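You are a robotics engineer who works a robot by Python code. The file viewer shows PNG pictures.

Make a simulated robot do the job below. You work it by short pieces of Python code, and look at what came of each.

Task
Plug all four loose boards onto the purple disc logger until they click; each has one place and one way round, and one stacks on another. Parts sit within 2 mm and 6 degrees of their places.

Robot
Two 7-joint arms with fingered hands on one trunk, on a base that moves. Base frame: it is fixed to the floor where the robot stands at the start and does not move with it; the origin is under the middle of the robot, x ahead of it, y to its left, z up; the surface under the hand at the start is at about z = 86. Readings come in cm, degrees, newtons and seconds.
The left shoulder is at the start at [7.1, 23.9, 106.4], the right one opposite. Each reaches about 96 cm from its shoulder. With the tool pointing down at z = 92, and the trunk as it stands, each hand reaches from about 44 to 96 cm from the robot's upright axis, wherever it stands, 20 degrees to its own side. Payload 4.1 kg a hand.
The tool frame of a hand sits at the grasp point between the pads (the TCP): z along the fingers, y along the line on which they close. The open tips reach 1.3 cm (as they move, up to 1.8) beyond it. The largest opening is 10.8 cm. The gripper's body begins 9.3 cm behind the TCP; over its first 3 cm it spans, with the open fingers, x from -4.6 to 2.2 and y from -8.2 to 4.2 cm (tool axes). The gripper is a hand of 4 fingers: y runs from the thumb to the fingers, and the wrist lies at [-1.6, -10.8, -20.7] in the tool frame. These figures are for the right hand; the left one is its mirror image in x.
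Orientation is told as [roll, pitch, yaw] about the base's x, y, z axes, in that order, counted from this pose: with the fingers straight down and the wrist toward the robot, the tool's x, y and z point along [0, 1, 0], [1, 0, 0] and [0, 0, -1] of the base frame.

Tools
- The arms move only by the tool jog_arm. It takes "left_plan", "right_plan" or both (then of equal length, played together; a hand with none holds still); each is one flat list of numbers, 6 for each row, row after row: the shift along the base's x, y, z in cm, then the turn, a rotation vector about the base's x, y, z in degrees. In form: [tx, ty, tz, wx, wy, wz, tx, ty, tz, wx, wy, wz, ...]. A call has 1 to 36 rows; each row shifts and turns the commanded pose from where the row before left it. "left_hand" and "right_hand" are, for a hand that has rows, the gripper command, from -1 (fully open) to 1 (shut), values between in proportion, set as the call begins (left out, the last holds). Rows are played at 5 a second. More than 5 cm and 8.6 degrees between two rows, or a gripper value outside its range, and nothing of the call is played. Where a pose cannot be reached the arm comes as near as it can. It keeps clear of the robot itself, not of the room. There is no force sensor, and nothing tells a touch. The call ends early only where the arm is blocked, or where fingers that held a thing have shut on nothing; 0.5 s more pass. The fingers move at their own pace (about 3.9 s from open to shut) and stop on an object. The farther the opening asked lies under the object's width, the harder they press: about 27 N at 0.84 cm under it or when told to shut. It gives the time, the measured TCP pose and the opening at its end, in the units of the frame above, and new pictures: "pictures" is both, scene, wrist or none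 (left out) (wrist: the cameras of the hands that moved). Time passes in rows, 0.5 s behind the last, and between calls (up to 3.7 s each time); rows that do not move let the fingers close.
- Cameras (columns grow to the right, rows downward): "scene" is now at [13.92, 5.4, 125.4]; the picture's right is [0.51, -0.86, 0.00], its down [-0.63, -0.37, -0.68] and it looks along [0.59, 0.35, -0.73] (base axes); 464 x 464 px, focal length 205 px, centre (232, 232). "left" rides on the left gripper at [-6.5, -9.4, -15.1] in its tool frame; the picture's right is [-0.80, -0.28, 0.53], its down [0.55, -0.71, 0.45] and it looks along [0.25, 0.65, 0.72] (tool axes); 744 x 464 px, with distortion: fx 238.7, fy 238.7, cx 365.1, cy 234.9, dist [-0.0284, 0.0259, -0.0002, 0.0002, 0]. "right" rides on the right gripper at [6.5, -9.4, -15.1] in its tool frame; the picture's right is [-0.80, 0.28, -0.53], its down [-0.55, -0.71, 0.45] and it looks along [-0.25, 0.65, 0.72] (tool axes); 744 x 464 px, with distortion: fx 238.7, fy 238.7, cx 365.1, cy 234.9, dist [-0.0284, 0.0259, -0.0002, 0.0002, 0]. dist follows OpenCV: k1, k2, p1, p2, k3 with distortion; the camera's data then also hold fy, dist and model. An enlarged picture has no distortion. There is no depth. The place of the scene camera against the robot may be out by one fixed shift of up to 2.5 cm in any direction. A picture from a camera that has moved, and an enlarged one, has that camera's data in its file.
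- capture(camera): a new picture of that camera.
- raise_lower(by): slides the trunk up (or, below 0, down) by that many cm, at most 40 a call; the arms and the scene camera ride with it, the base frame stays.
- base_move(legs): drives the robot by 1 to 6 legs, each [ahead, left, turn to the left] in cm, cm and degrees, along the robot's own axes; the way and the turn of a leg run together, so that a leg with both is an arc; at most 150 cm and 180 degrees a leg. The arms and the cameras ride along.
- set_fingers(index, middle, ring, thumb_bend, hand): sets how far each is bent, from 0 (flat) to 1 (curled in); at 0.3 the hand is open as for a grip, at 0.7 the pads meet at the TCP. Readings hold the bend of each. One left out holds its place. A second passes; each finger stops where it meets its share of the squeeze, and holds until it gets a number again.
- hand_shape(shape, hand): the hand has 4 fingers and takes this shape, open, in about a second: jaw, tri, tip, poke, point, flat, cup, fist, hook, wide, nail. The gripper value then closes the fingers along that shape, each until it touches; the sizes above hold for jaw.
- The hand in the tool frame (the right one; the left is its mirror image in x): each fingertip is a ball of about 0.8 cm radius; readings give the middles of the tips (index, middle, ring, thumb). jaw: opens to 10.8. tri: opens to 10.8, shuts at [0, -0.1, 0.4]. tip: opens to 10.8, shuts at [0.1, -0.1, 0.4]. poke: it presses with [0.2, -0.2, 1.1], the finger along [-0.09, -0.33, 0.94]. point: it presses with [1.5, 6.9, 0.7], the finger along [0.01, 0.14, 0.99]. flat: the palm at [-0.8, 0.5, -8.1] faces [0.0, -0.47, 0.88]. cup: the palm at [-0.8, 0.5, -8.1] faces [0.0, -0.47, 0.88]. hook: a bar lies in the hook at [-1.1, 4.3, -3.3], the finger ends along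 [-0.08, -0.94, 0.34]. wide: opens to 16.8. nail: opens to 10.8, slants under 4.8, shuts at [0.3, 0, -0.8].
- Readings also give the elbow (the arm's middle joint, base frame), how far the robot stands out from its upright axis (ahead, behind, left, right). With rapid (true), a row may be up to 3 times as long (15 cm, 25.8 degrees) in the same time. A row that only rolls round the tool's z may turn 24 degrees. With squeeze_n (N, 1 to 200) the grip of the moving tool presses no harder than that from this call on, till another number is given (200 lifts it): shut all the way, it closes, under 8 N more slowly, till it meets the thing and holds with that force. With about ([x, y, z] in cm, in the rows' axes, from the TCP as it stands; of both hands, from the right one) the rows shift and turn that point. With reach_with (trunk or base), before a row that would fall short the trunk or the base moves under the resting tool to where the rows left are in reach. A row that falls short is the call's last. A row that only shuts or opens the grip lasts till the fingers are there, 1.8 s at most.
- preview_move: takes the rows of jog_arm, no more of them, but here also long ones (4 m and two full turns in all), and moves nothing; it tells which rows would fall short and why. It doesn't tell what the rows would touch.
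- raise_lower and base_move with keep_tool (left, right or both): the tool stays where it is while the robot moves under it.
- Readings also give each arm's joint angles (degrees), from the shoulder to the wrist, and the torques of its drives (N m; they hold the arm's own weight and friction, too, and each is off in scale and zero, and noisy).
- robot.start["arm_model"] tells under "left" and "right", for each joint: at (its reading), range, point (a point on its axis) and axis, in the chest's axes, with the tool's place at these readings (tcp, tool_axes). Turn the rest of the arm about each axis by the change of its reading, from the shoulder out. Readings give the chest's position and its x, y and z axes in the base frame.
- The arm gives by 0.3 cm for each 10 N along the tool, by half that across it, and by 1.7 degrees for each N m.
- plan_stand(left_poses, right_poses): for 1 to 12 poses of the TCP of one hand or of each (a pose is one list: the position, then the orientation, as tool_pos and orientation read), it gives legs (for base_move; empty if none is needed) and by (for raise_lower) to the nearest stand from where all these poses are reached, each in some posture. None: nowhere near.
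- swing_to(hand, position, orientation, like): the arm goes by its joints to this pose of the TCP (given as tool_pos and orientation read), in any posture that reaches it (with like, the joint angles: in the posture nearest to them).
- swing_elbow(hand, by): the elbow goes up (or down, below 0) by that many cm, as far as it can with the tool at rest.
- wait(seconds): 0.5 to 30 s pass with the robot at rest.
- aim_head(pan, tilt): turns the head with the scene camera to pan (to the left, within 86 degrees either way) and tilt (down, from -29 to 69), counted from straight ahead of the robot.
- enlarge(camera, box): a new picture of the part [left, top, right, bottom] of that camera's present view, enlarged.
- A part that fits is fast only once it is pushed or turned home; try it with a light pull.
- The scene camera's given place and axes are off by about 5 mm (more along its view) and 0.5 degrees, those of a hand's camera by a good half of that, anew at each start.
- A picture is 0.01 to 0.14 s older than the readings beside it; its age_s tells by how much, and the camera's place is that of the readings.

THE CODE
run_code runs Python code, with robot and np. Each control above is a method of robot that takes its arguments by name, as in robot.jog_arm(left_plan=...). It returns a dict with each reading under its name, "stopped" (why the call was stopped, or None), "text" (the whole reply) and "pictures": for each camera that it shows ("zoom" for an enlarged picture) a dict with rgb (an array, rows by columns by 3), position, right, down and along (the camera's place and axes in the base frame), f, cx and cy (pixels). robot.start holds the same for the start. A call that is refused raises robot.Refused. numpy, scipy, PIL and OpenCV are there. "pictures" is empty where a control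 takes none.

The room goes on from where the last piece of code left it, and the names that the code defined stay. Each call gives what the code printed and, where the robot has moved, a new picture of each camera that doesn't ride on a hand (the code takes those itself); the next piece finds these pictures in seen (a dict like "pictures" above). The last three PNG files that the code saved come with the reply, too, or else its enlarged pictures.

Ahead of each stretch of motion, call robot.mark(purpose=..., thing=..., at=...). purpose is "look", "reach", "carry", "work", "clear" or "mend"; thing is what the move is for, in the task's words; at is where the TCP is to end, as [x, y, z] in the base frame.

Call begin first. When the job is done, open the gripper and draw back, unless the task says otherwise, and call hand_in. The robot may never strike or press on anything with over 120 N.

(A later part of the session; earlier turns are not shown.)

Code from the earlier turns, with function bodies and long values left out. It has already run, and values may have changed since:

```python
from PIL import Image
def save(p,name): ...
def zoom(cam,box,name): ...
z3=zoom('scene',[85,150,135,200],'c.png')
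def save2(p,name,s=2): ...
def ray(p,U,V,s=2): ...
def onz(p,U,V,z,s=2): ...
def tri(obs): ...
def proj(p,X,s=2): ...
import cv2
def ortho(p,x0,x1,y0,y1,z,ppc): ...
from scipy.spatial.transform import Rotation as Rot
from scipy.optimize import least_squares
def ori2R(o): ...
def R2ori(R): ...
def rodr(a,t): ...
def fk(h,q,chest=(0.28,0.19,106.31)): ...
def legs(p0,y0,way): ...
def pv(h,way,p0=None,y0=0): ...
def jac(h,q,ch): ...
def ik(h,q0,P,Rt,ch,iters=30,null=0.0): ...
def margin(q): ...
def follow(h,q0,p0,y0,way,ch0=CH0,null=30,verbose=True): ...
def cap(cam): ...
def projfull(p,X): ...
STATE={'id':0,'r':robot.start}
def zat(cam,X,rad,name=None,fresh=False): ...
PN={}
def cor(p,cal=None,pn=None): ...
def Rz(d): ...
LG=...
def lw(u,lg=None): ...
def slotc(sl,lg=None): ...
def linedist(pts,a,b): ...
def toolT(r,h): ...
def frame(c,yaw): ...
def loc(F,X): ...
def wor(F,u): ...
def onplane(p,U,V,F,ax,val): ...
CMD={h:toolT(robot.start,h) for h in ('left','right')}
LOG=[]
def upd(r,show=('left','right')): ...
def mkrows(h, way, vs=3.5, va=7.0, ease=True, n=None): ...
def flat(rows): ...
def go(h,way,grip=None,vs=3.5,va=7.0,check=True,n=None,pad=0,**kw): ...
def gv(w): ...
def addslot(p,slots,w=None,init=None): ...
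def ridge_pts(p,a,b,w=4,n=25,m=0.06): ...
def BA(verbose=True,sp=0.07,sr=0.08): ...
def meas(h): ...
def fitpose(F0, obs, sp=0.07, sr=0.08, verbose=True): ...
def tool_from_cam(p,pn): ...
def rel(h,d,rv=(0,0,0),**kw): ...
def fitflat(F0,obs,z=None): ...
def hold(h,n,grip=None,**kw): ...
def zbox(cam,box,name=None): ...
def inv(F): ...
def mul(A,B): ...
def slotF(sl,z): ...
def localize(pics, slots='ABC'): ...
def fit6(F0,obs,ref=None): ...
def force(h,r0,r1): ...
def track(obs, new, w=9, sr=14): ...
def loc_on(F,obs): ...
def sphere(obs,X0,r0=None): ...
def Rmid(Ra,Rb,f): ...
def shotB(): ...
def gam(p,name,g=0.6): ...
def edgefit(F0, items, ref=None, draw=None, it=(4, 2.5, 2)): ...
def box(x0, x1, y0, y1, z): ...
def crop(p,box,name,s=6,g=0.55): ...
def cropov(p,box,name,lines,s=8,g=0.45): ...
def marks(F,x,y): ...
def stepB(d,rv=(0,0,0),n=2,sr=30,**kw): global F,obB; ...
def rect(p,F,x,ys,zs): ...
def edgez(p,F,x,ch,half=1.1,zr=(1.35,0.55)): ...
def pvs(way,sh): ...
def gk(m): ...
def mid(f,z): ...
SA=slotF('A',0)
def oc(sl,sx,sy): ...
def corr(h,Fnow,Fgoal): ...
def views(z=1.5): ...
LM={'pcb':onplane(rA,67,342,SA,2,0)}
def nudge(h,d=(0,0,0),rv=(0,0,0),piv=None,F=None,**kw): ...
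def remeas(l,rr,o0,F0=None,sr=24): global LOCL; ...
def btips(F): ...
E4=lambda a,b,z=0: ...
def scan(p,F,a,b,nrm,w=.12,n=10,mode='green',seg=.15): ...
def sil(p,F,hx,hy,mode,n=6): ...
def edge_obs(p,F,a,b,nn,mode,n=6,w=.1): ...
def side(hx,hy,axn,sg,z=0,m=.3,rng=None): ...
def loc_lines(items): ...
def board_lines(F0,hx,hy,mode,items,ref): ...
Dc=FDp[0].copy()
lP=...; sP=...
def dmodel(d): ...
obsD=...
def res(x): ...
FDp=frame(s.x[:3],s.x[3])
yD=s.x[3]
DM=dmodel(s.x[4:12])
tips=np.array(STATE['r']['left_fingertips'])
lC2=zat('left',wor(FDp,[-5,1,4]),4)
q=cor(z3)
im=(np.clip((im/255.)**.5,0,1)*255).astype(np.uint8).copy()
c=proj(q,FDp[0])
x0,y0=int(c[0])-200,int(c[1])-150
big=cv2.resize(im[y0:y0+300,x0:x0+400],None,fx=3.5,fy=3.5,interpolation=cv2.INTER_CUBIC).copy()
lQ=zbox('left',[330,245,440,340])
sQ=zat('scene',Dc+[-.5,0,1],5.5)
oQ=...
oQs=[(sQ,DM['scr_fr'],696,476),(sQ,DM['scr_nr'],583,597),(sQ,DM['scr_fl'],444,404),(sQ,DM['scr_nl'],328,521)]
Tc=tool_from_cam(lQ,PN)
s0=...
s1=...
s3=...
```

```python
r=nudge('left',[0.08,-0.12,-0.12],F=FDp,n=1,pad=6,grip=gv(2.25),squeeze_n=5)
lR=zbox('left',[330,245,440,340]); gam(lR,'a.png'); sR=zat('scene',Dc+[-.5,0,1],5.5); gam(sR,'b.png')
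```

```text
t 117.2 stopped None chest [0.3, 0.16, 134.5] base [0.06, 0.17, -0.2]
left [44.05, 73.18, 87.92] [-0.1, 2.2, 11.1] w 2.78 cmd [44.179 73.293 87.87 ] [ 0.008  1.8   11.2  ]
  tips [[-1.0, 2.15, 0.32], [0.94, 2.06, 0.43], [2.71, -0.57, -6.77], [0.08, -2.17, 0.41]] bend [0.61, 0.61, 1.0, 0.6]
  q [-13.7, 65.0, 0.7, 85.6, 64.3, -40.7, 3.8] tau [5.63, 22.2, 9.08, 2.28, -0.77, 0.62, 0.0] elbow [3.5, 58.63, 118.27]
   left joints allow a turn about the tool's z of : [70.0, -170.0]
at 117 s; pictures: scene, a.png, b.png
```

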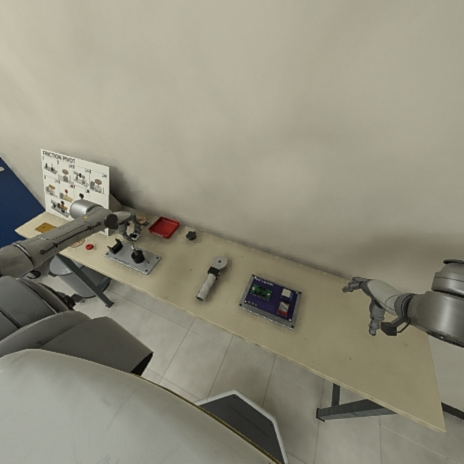

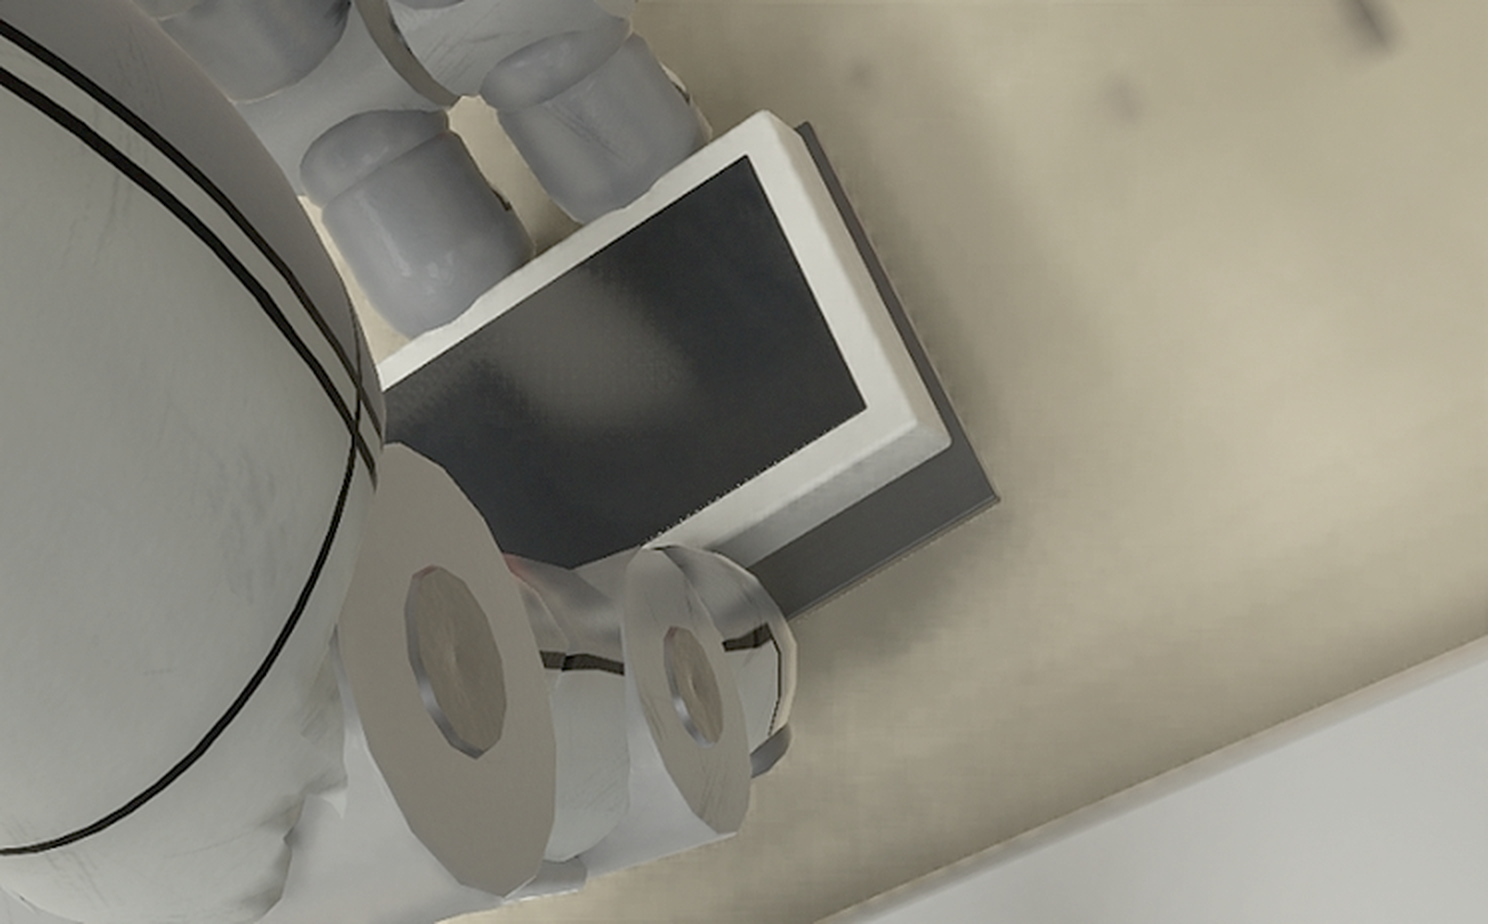

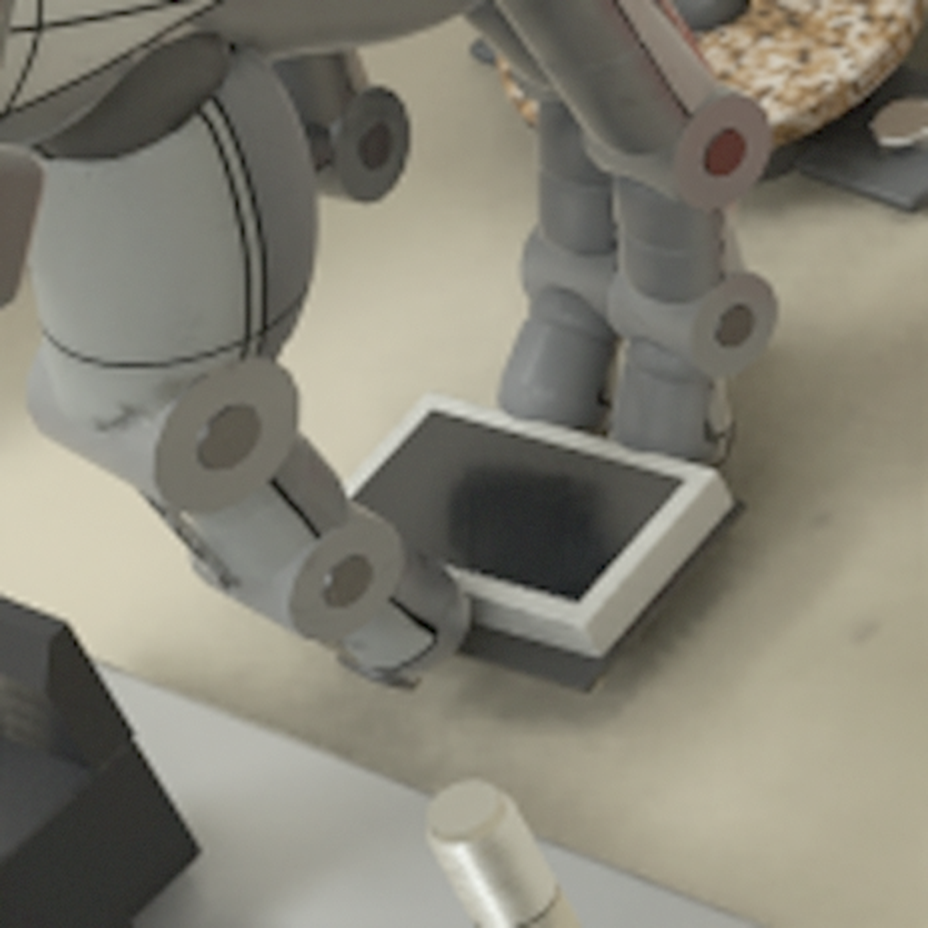

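```python
robot.mark(purpose='carry',thing='display board',at=[float(v) for v in lw([0.2,0,2.95])])
r=rel('left',[0,0,1.0],n=2)
lS=zbox('left',[330,245,440,340]); gam(lS,'a.png'); sS=zat('scene',Dc+[-.5,0,2],5.5); gam(sS,'b.png')
```

```text
t 118.1 stopped None chest [0.31, 0.17, 134.5] base [0.06, 0.17, -0.2]
left [43.97, 73.07, 88.96] [-0.1, 2.2, 11.2] w 2.76 cmd [44.179 73.293 88.87 ] [ 0.008  1.8   11.2  ]
  tips [[-1.0, 2.15, 0.32], [0.94, 2.06, 0.43], [2.73, -0.55, -6.98], [0.08, -2.17, 0.41]] bend [0.6, 0.6, 1.0, 0.6]
  q [-14.5, 65.8, 1.5, 86.8, 64.5, -41.3, 4.6] tau [5.97, 22.46, 9.32, 2.22, -0.74, 0.62, 0.03] elbow [3.36, 58.59, 118.79]
   left joints allow a turn about the tool's z of : [70.0, -170.0]
at 118 s; pictures: scene, a.png, b.png
```

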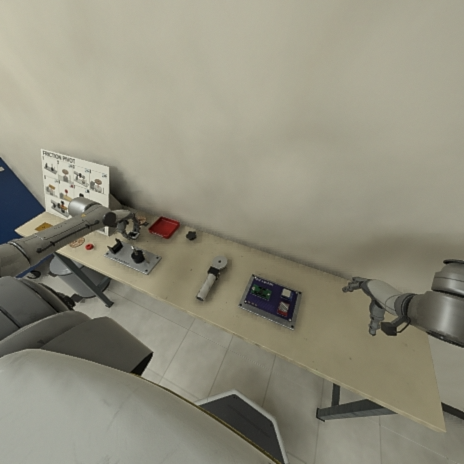

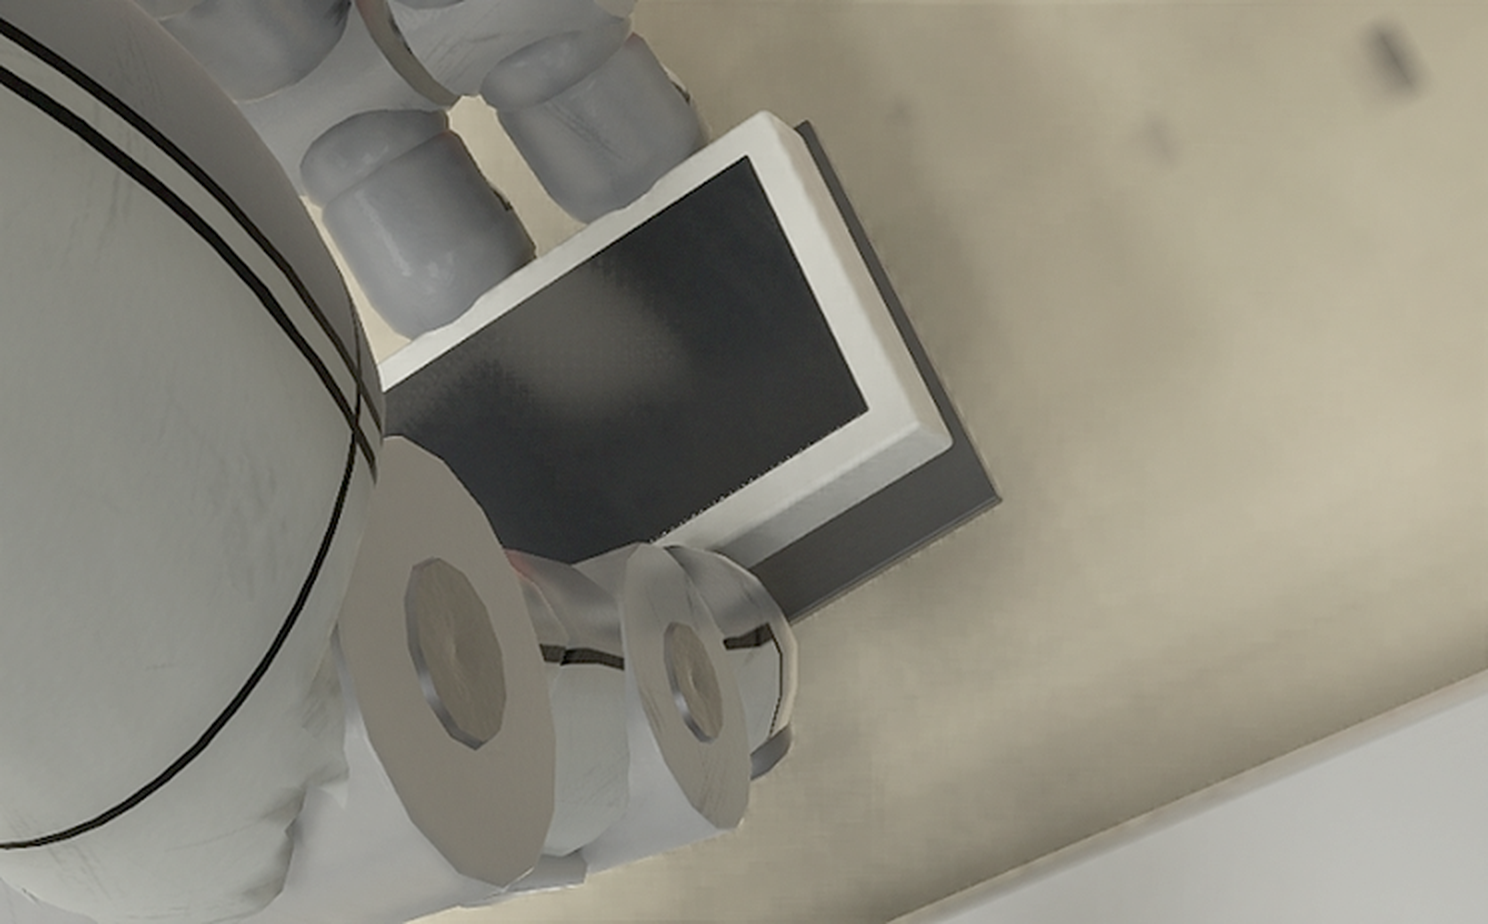

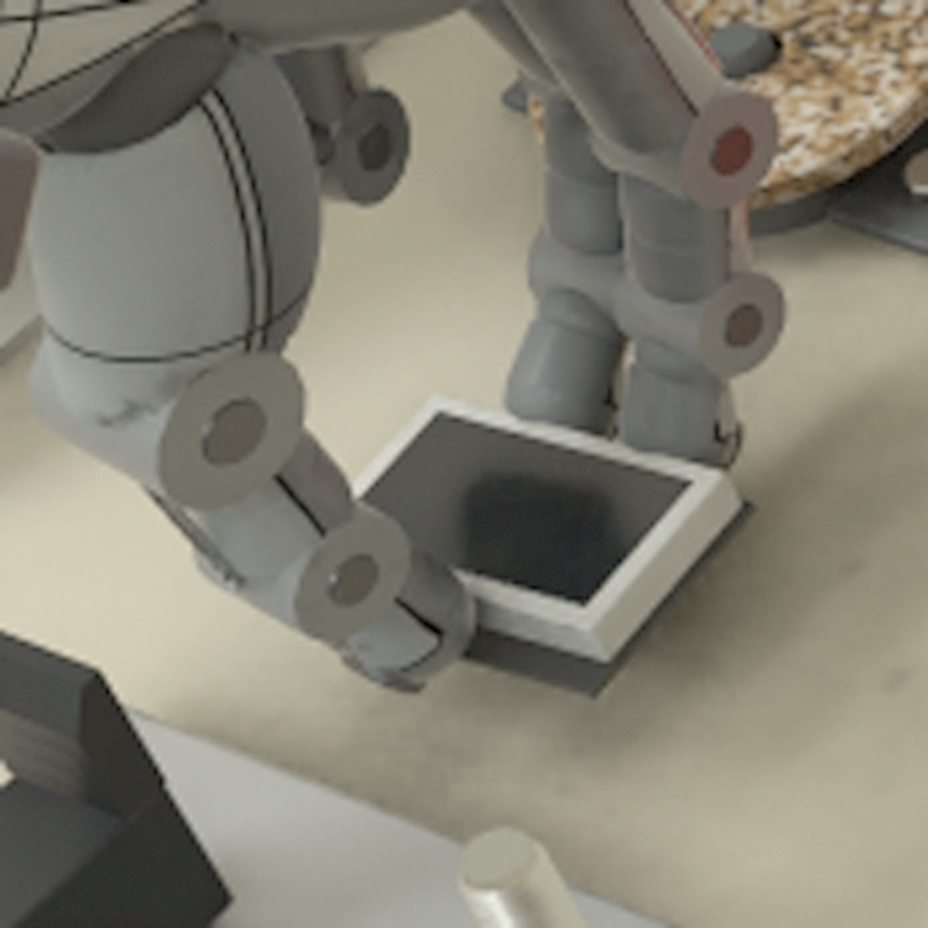

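```python
def Ry(y): return Rz(y-11.2)@CMD['left'][1] if Rz(1).shape==(3,3) else None
R0=CMD['left'][1]; RR=lambda y:Rot.from_euler('z',y-11.2,degrees=True).as_matrix()@R0
p0=CMD['left'][0]; ph=lw([0.42,0.15,4.55])
way=[(p0+[0.2,0,3],RR(11.2)),([44.8,71.5,96],RR(11.1)),([45.5,63,99],RR(10.4)),([47.2,25,99],RR(7)),([47.7,15.3,96.3],RR(6.2)),(ph+[0,0,1.2],RR(6.1)),(ph,RR(6.1))]
r=go('left',way,vs=2.8)
lU,rU=views(2.3); Rfree=LOG[-1]
```

```text
t 124.7 stopped None chest [0.44, 0.13, 134.5] base [0.06, 0.17, -0.2]
left [47.53, 13.54, 92.8] [-0.3, 2.0, 5.9] w 2.48 cmd [47.782 13.524 92.786] [0.008 1.8   6.1  ]
  tips [[-0.9, 2.11, 0.42], [0.94, 2.06, 0.43], [2.73, -0.55, -6.98], [0.13, -2.15, 0.46]] bend [0.6, 0.6, 1.0, 0.61]
  q [15.1, 29.9, -52.2, 128.7, -2.2, -97.6, 66.5] tau [11.71, 3.85, 5.2, 6.09, -1.33, 0.2, -0.04] elbow [19.38, 40.23, 101.91]
   left joints allow a turn about the tool's z of : [320.0, -50.0]
at 125 s; pictures: scene, a.png, b.png
```

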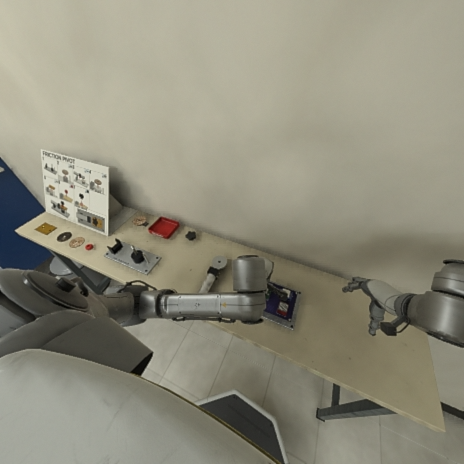

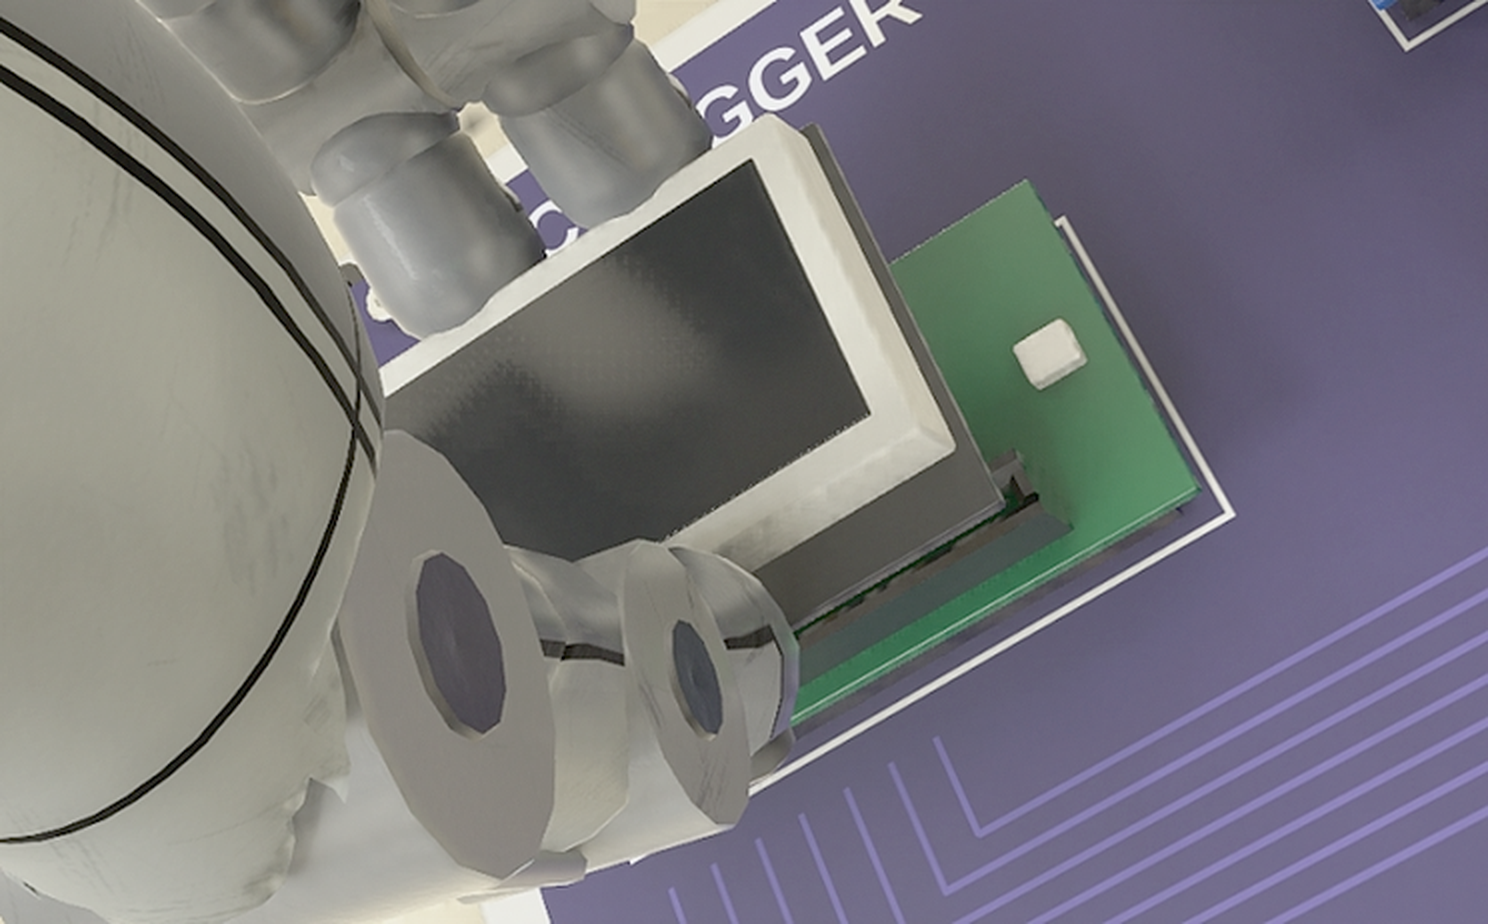

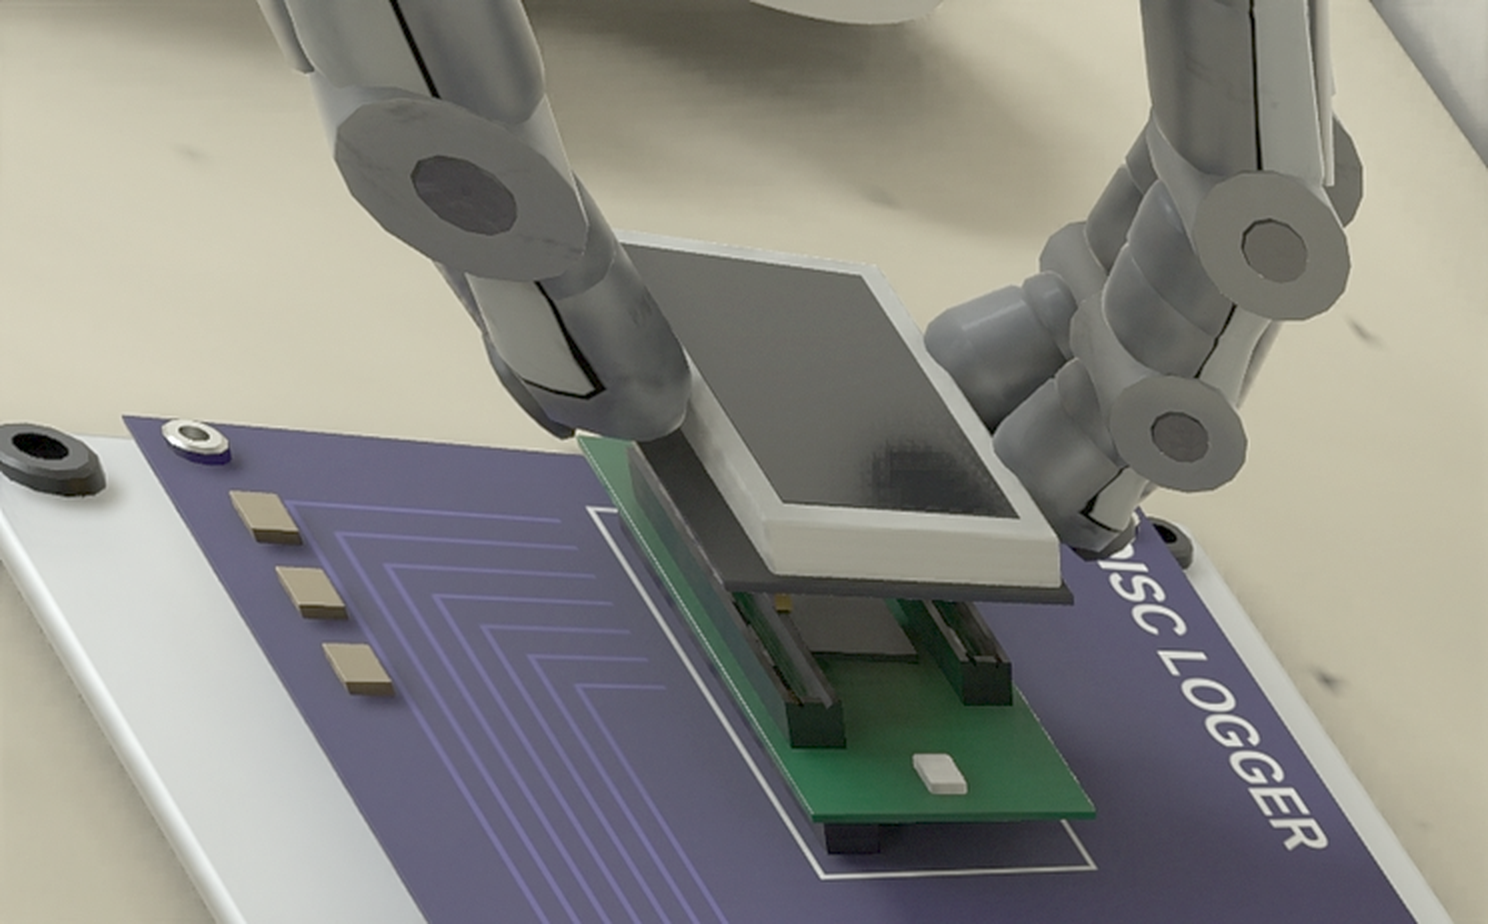

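```python
LOCR=[(rU,oc('A',-1,-1),822,877),(rU,oc('A',1,-1),1093,867),(rU,oc('A',-1,1),589,508),(rU,LM['pcb'],122,416)]; loc_on(SA,LOCR)
LOCL=[(lU,oc('A',1,-1),1063,219),(lU,oc('A',-1,-1),1231,514),(lU,oc('B',-1,1),1408,47)]; loc_on(SA,LOCL)
lBC=zat('left',lw([0,-8.4,.5]),5.0); rBC=zat('right',lw([0,-8.4,.5]),5.0)
loc_lines([(lU,'A',0,-1),(lU,'A',1,-1),(lBC,'B',0,-1),(lBC,'C',0,-1)])
SG=mul(SA,frame([0.014,-0.016,1.045],-0.5))
obsU=[(lU,'scr_fr',751,158),(lU,'scr_nr',872,414),(lU,'pcb_fr',813,123),(lU,'pcb_nr',1002,497),(lU,'fb_nr',958,447),(lU,'fr_fr',769,112),
(rU,'scr_fr',1021,519),(rU,'scr_nr',782,502),(rU,'scr_fl',861,275),(rU,'pcb_fr',1074,592),(rU,'pcb_nr',721,577),(rU,'fr_fl',876,264),(rU,'fb_nr',771,573)]
def res(x):
    F=(slotF('A',3.7)[0]+x[:3],Rot.from_rotvec(np.radians(x[3:6])).as_matrix()@SA[1]); M=dmodel(x[6:14]); F2=frame(x[14:17],x[17])
    return np.concatenate([(proj(cor(p),wor(F,M[k]))-[U,V]) for p,k,U,V in obsU]+[(proj(cor(p),wor(F2,M[k]))-[U,V])/(1 if p is lP else 3) for p,k,U,V in obsD]+[linedist(np.array([[386,396]]),*proj(cor(lU),wor(F,[M['scr_fr'],M['scr_fl']]))),linedist(np.array([[668,537]]),*proj(cor(lU),wor(F,[M['scr_nr'],M['scr_nl']])))])
s=least_squares(res,np.r_[np.zeros(6),1.8,2.5,.2,1.5,2.4,.7,1.2,2.1,FDp[0],yD]); print(s.x,s.fun[:26].round(1),s.fun[-2:])
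FU=(slotF('A',3.7)[0]+s.x[:3],Rot.from_rotvec(np.radians(s.x[3:6])).as_matrix()@SA[1]); DM=dmodel(s.x[6:14])
E=mul(inv(SG),FU); print(E[0],Rot.from_matrix(E[1]).as_euler('xyz',degrees=True))
print('blade',onplane(rU,784,611,FU,2,-.9)); print('green chk',proj(cor(lU),wor(SG,[[1.6,-3.2,0],[-1.6,-3.2,0],[-1.38,-2.13,0]])),proj(cor(rU),wor(SG,[[-1.39,-2.12,0],[1.39,-1.32,0]])))
print(loc(FU,wor(tool_from_cam(lU,PN),STATE['r']['left_fingertips'])))
```

```text
('right', 66) [-0.03   0.076 -0.052 -0.028 -0.04   0.002] [-0.1 -0.4  0.1  1.   0.   0.1 -0.1 -0.4]
('left', 66) [ 0.012  0.058  0.017 -0.027 -0.006 -0.028] [ 0.2  0.7  0.5 -0.1 -0.7 -0.5]
('left', 66) [ 0.024  0.062  0.032 -0.025 -0.035 -0.077] rms 0.20529679866192244
[-0.091  0.187 -0.119 -0.75  -1.307 -0.564  1.784  2.508  0.209  1.477
  2.382  0.678  1.199  2.092 43.83  73.089 87.116 11.303] [ 1.2 -0.4  0.2 -0.4  0.9 -1.4 -0.8  2.5 -0.7  0.4  0.1 -0.3 -0.5 -1.3
  0.7 -1.3 -0.  -0.2 -1.5  1.9  2.4 -0.   0.5 -1.1  2.5 -1.3] [1.531 1.245]
[-0.085  0.212  2.536] [-0.889 -1.217 -0.055]
blade [-1.092 -1.91  -0.9  ]
green chk [[1025.861  179.199]
 [1196.804  488.33 ]
 [1073.417  528.435]] [[ 791.034  747.882]
 [1012.357  706.779]]
[[ 2.446 -0.898  0.309]
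 [ 2.401  0.942  0.324]
 [ 0.213  2.647  7.89 ]
 [-1.807  0.142  0.519]]
at 125 s; pictures: 583_zoom.png, 584_zoom.png
```

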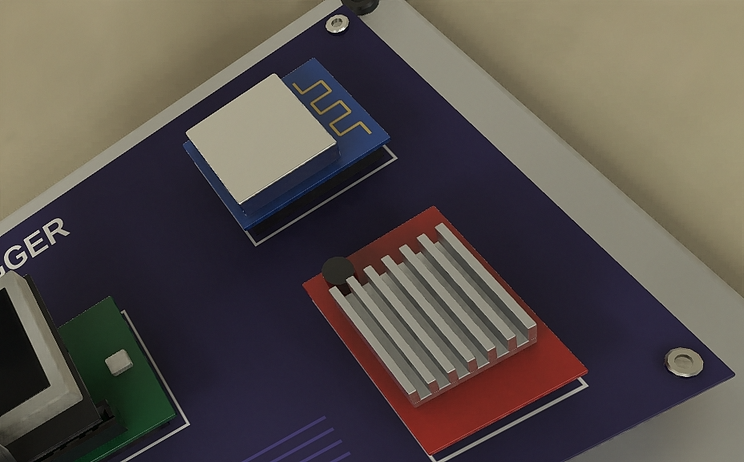

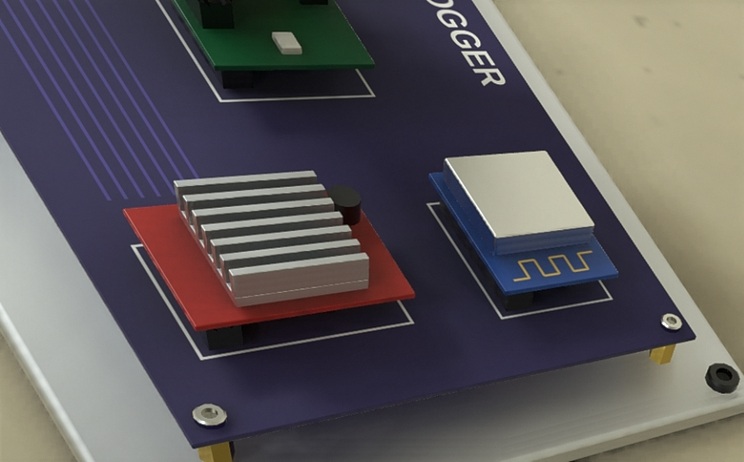

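```python
GF=lambda z:mul(SG,frame([0,0,z],0))
r=go('left',[corr('left',FU,GF(1.82))],n=4)
lV,rV=views(2.3); Rfree=LOG[-1]
```

```text
t 126.0 stopped None chest [0.44, 0.13, 134.5] base [0.06, 0.17, -0.2]
left [47.64, 13.22, 92.18] [0.6, 3.1, 5.9] w 2.66 cmd [47.911 13.31  92.059] [0.899 3.015 6.202]
  tips [[-0.9, 2.11, 0.42], [0.94, 2.06, 0.43], [2.73, -0.55, -6.98], [0.1, -2.14, 0.4]] bend [0.6, 0.6, 1.0, 0.6]
  q [15.7, 29.1, -52.4, 127.4, -1.6, -98.3, 66.3] tau [11.24, 3.54, 5.1, 6.32, -1.33, 0.32, 0.02] elbow [19.62, 39.57, 101.87]
   left joints allow a turn about the tool's z of : [320.0, -50.0]
at 126 s; pictures: scene, a.png, b.png
```

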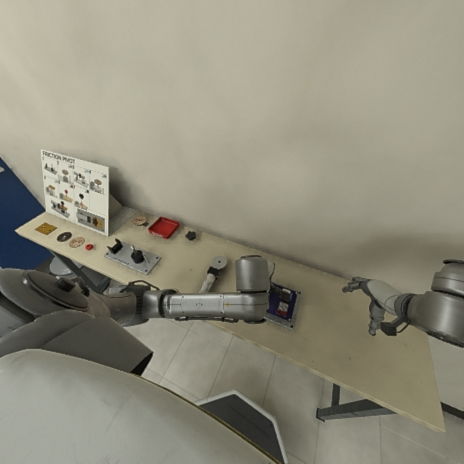

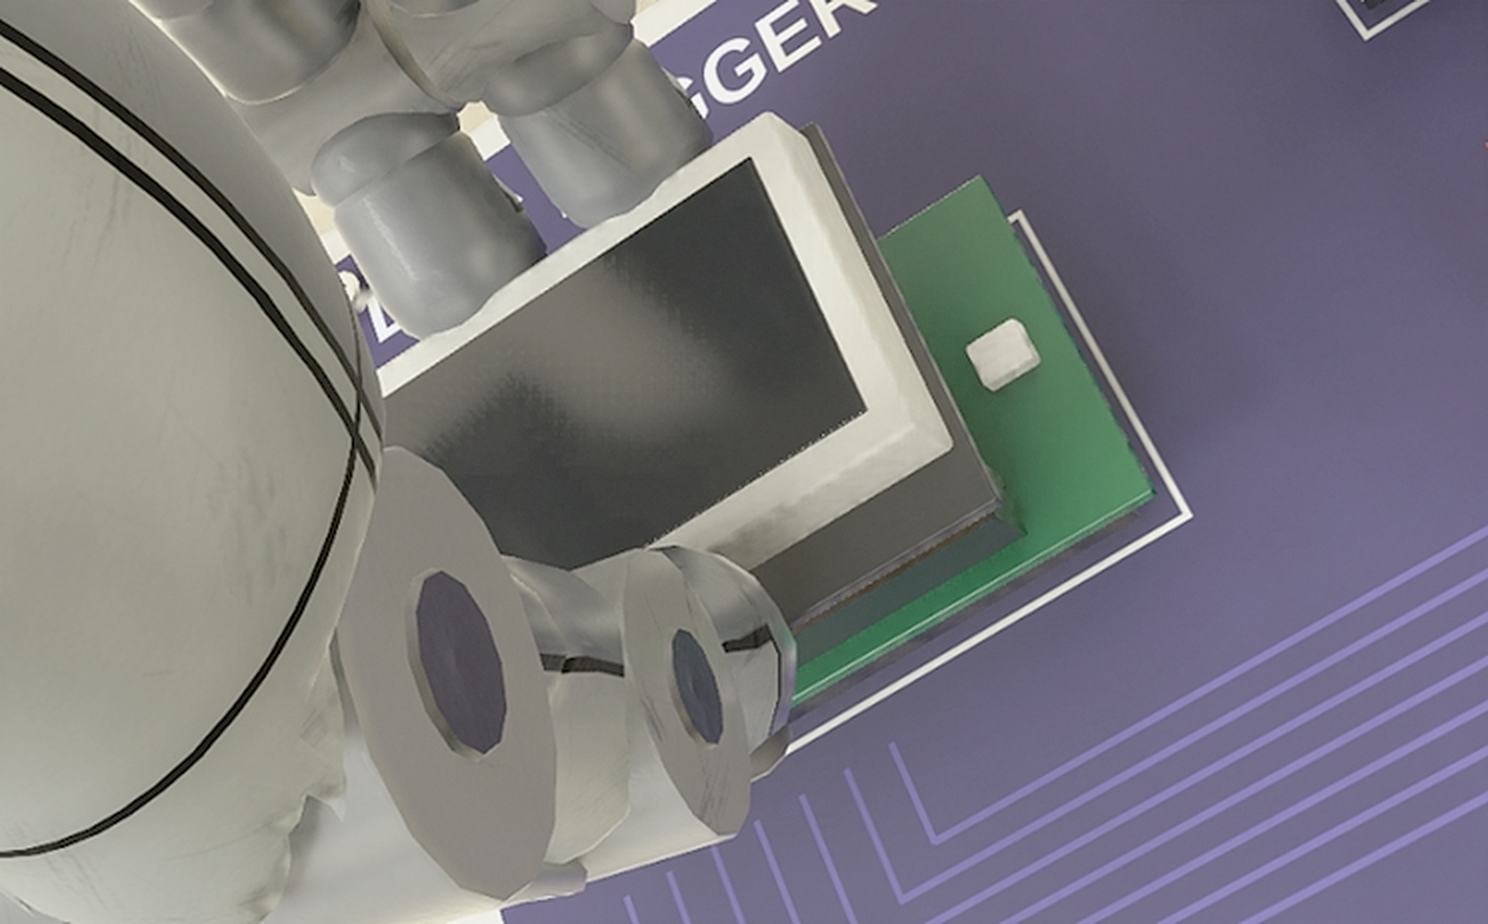

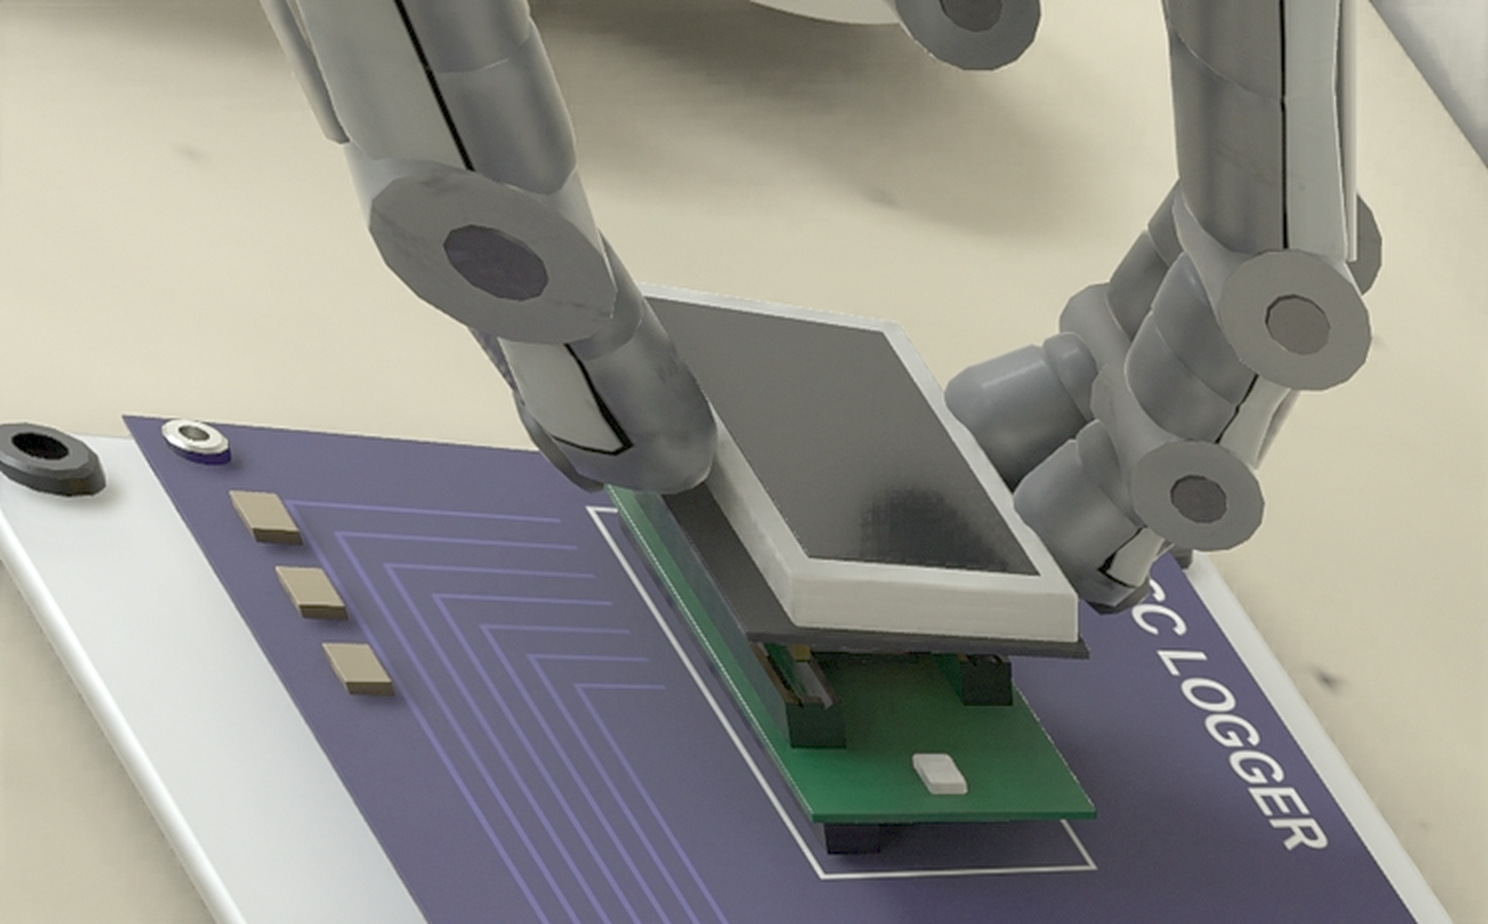

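```python
loc_on(SA,track(LOCR,{'right':rV},w=14))
LOCL=[(lV,oc('A',1,-1),1019,214),(lV,oc('A',-1,-1),1189,515),(lV,oc('B',-1,1),1367,38)]; loc_on(SA,LOCL)
def locl(l):
    lBC=zat('left',lw([0,-8.4,.5]),5.5); key=('left',l['sid']); ob=[]
    for p,sl,axn,sg,rng in [(l,'A',0,-1,(-2.9,0)),(l,'A',1,-1,None),(lBC,'B',0,-1,None),(lBC,'C',0,-1,None)]:
        F=slotF(sl,0); a,b,nn=side(*LG[sl][2:],axn,sg,rng=rng); ob.append((p,wor(F,[a,b]),edge_obs(p,F,a,b,nn,'ridge',w=.07)))
    s=least_squares(lambda x:np.concatenate([linedist(pts,*proj(cor(p,None,{key:x}),ab,1))/.15 for p,ab,pts in ob]+[(proj(cor(o[0],None,{key:x}),wor(SA,o[1]))-o[2:])/1 for o in LOCL]+[x/([.12]*3+[.1]*3)]),PN[key],loss='soft_l1'); PN[key]=s.x; print(key,s.x,'rms',np.std(s.fun[:-6])*.15)
locl(lV)
oV=[(lV,DM['scr_fr'],750,156),(lV,DM['scr_nr'],867,410),(lV,DM['pcb_fr'],813,123),(lV,DM['pcb_nr'],997,498),(lV,DM['fb_nr'],954,447),(lV,DM['fr_fr'],768,110),
(rV,DM['scr_fr'],1041,575),(rV,DM['scr_nr'],808,558),(rV,DM['scr_fl'],882,331),(rV,DM['pcb_fr'],1089,648),(rV,DM['pcb_nr'],747,631),(rV,DM['fr_fl'],897,322),(rV,DM['fb_nr'],795,627)]
FV=fit6(GF(1.8),oV,SG)
def dtips(F): print('tips',loc(SG,wor(F,[[-1.1,-1.9,-.9],[-1.1,1.9,-.9],[1.1,-1.1,-.9],[1.1,1.1,-.9]])))
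dtips(FV); print('blade',onplane(rV,802,660,FV,2,-.9))
print(scan(lV,FV,[DM['scr_fr'][0],-1.8,.69],[DM['scr_fr'][0],1.3,.69],[1,0,0],mode='lum'),scan(lV,FV,[DM['scr_nr'][0],-1.8,.69],[DM['scr_nr'][0],-.3,.69],[1,0,0],mode='lum',n=5),scan(rV,FV,[DM['scr_fr'][0],-1.8,.69],[DM['scr_fr'][0],1.8,.69],[1,0,0],mode='lum'))
z1=zat('right',lw([0,-1.8,2]),1.7); gam(z1,'a.png',.45)
```

```text
('right', 67) [-0.031  0.079 -0.052 -0.03  -0.041  0.001] [-0.1 -0.4  0.1  1.   0.   0.1 -0.1 -0.4]
('left', 67) [ 0.015  0.062 -0.    -0.023  0.011 -0.016] [ 1.1  0.9 -0.5  0.2 -0.5 -0.9]
('left', 67) [ 0.033  0.075  0.064 -0.032  0.01  -0.025] rms 0.07011355889359104
px [ 0.2  0.9  1.2  1.4 -0.2 -1.1  0.5 -0.2  0.  -1.  -0.8  1.2 -0.6  0.5
  0.3 -0.6  0.5  1.2 -0.3  1.1  0.3 -0.6  0.5 -1.6  1.3 -1.6]
in ref [-0.019 -0.063  2.046] [-0.233  0.627  0.022]
tips [[-1.128 -1.967  1.166]
 [-1.129  1.833  1.15 ]
 [ 1.072 -1.167  1.138]
 [ 1.071  1.033  1.129]]
blade [-1.088 -1.885 -0.9  ]
[0.01  0.01  0.01  0.01  0.01  0.01  0.01  0.01  0.008 0.008] [0.002 0.002 0.002 0.002 0.004] [0.004 0.002 0.004 0.006 0.004 0.004 0.004 0.004 0.004 0.004]
at 126 s; pictures: a.png
```

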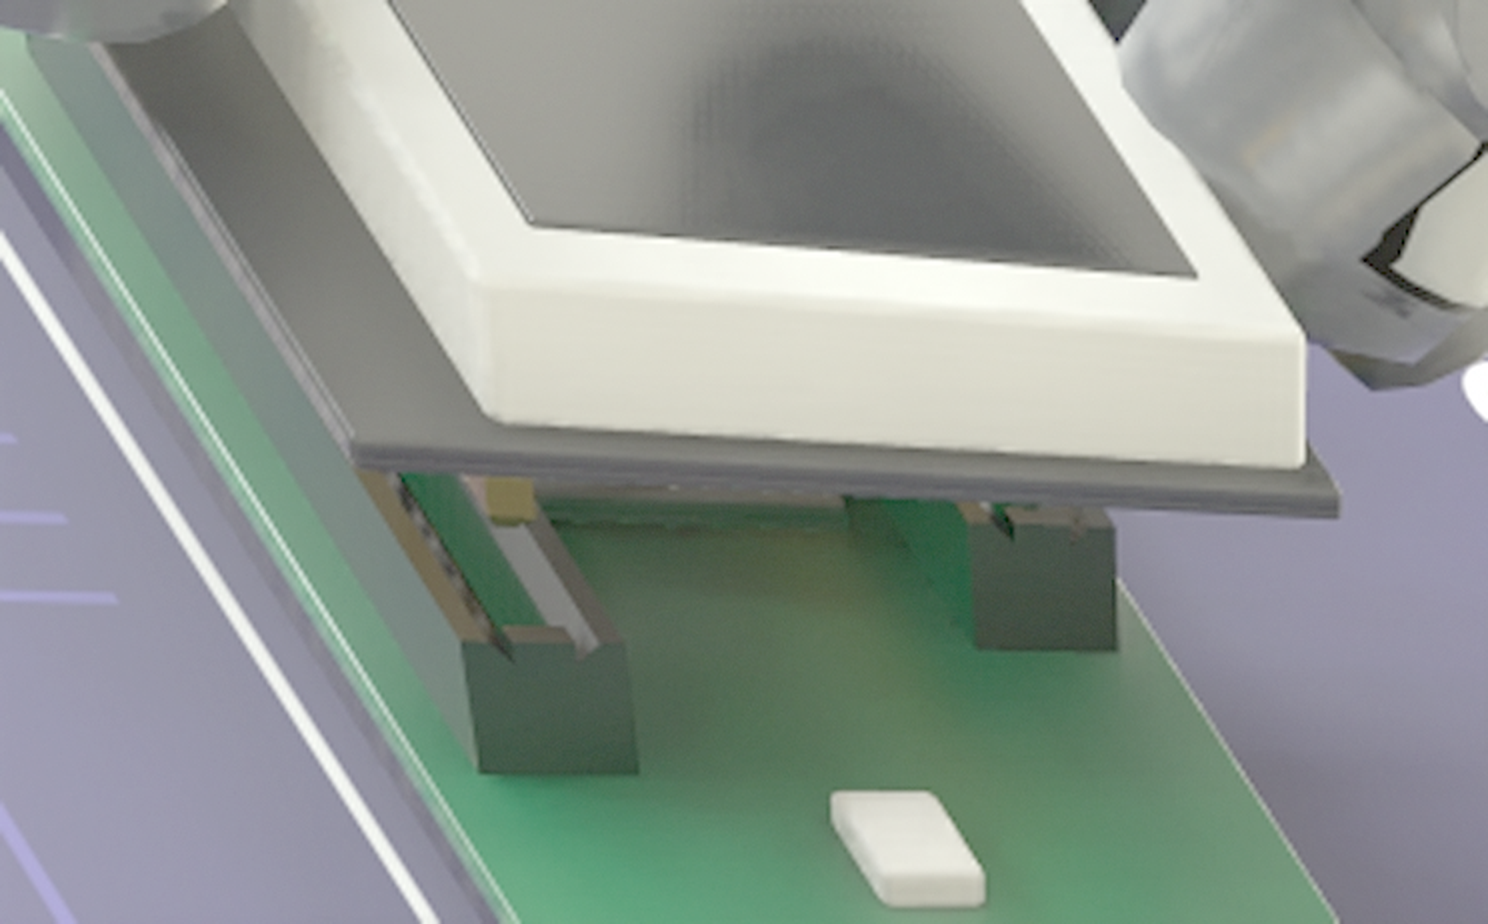

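```python
robot.mark(purpose='work',thing='display board',at=[float(v) for v in lw([0.2,0,2.95])])
P,R=CMD['left']; d=SA[1]@np.array([0.02,0.09,0])
r=go('left',[(P+d+[0,0,-.25],R),(P+d+[0,0,-.58],R)],n=3)
lX,rX=views(2.3); force('left',Rfree,LOG[-1])
def remeasD(l,rr,o0,F0,dz):
    global LOCL
    loc_on(SA,track(LOCR,{'right':rr},w=14,sr=40))
    LOCL=[o for o in track(LOCL,{'left':l},w=12,sr=40) if o[3]>14]; LOCL=LOCL[:2]; loc_on(SA,LOCL); locl(l)
    Fp=(F0[0]+[0,0,dz],F0[1]); o=[]
    for p,m,U,V in o0:
        q={'left':l,'right':rr}[p['cam']]; u=proj(cor(q),wor(Fp,m)) if p['cam']=='right' else np.array([U,V])
        a=cv2.resize(p['rgb'],None,fx=2,fy=2,interpolation=cv2.INTER_CUBIC).astype(np.float32); b=cv2.resize(q['rgb'],None,fx=2,fy=2,interpolation=cv2.INTER_CUBIC).astype(np.float32); w=9;sr=22
        M=cv2.matchTemplate(cv2.getRectSubPix(b,(2*(w+sr)+1,)*2,(float(u[0]),float(u[1]))),cv2.getRectSubPix(a,(2*w+1,)*2,(float(U),float(V))),cv2.TM_CCOEFF_NORMED); j,i=np.unravel_index(M.argmax(),M.shape); o.append((q,m,u[0]+i-sr,u[1]+j-sr))
    def un(x): return (Fp[0]+x[:3],Rot.from_rotvec(np.radians(x[3:6])).as_matrix()@Fp[1])
    s=least_squares(lambda x:np.concatenate([proj(cor(p),wor(un(x),m))-[U,V] for p,m,U,V in o]),np.zeros(6),loss='cauchy',f_scale=2)
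    keep=[oo for oo,e in zip(o,np.linalg.norm(s.fun.reshape(-1,2),axis=1)) if e<4]
    F=fit6(un(s.x),keep,SG); dtips(F); return F
FX=remeasD(lX,rX,oV,FV,-.55)
```

```text
t 127.1 stopped None chest [0.38, -0.02, 134.51] base [0.06, 0.17, -0.2]
left [47.65, 13.27, 91.76] [0.6, 3.1, 5.9] w 2.51 cmd [47.92  13.402 91.479] [0.899 3.015 6.202]
  tips [[-1.01, 2.11, 0.42], [0.87, 1.98, 0.35], [2.73, -0.55, -6.98], [0.1, -2.14, 0.4]] bend [0.6, 0.6, 1.0, 0.61]
  q [15.3, 29.2, -52.5, 126.8, -1.8, -97.3, 66.3] tau [10.57, 4.62, 4.94, 5.08, -1.13, 0.13, -0.03] elbow [19.47, 39.86, 101.7]
   left joints allow a turn about the tool's z of : [320.0, -50.0]
force on tool [-1.  -0.7  3. ]
('right', 68) [ 0.006  0.154 -0.055  0.22  -0.065 -0.009] [  1.6   3.2   1.1   5.3  -8.5 -13.6   5.3   5.1]
('left', 68) [ 0.003  0.064  0.047 -0.012  0.011  0.019] [ 0.9  0.2 -0.8 -0.1]
('left', 68) [0.018 0.079 0.128 0.001 0.034 0.027] rms 0.047317897670504656
px [ 0.1  0.3  1.   0.2  0.  -1.6 -0.3  0.2 -1.  -0.9 -0.6  0.6 -0.8  2.
 -0.2 -0.2 -0.4 -0.1 -0.3  0.6  0.  -1. ]
in ref [-0.045 -0.002  1.681] [0.337 1.069 0.128]
tips [[-1.158 -1.899  0.79 ]
 [-1.166  1.901  0.813]
 [ 1.04  -1.094  0.754]
 [ 1.036  1.105  0.767]]
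at 127 s; pictures: scene, a.png, b.png
```

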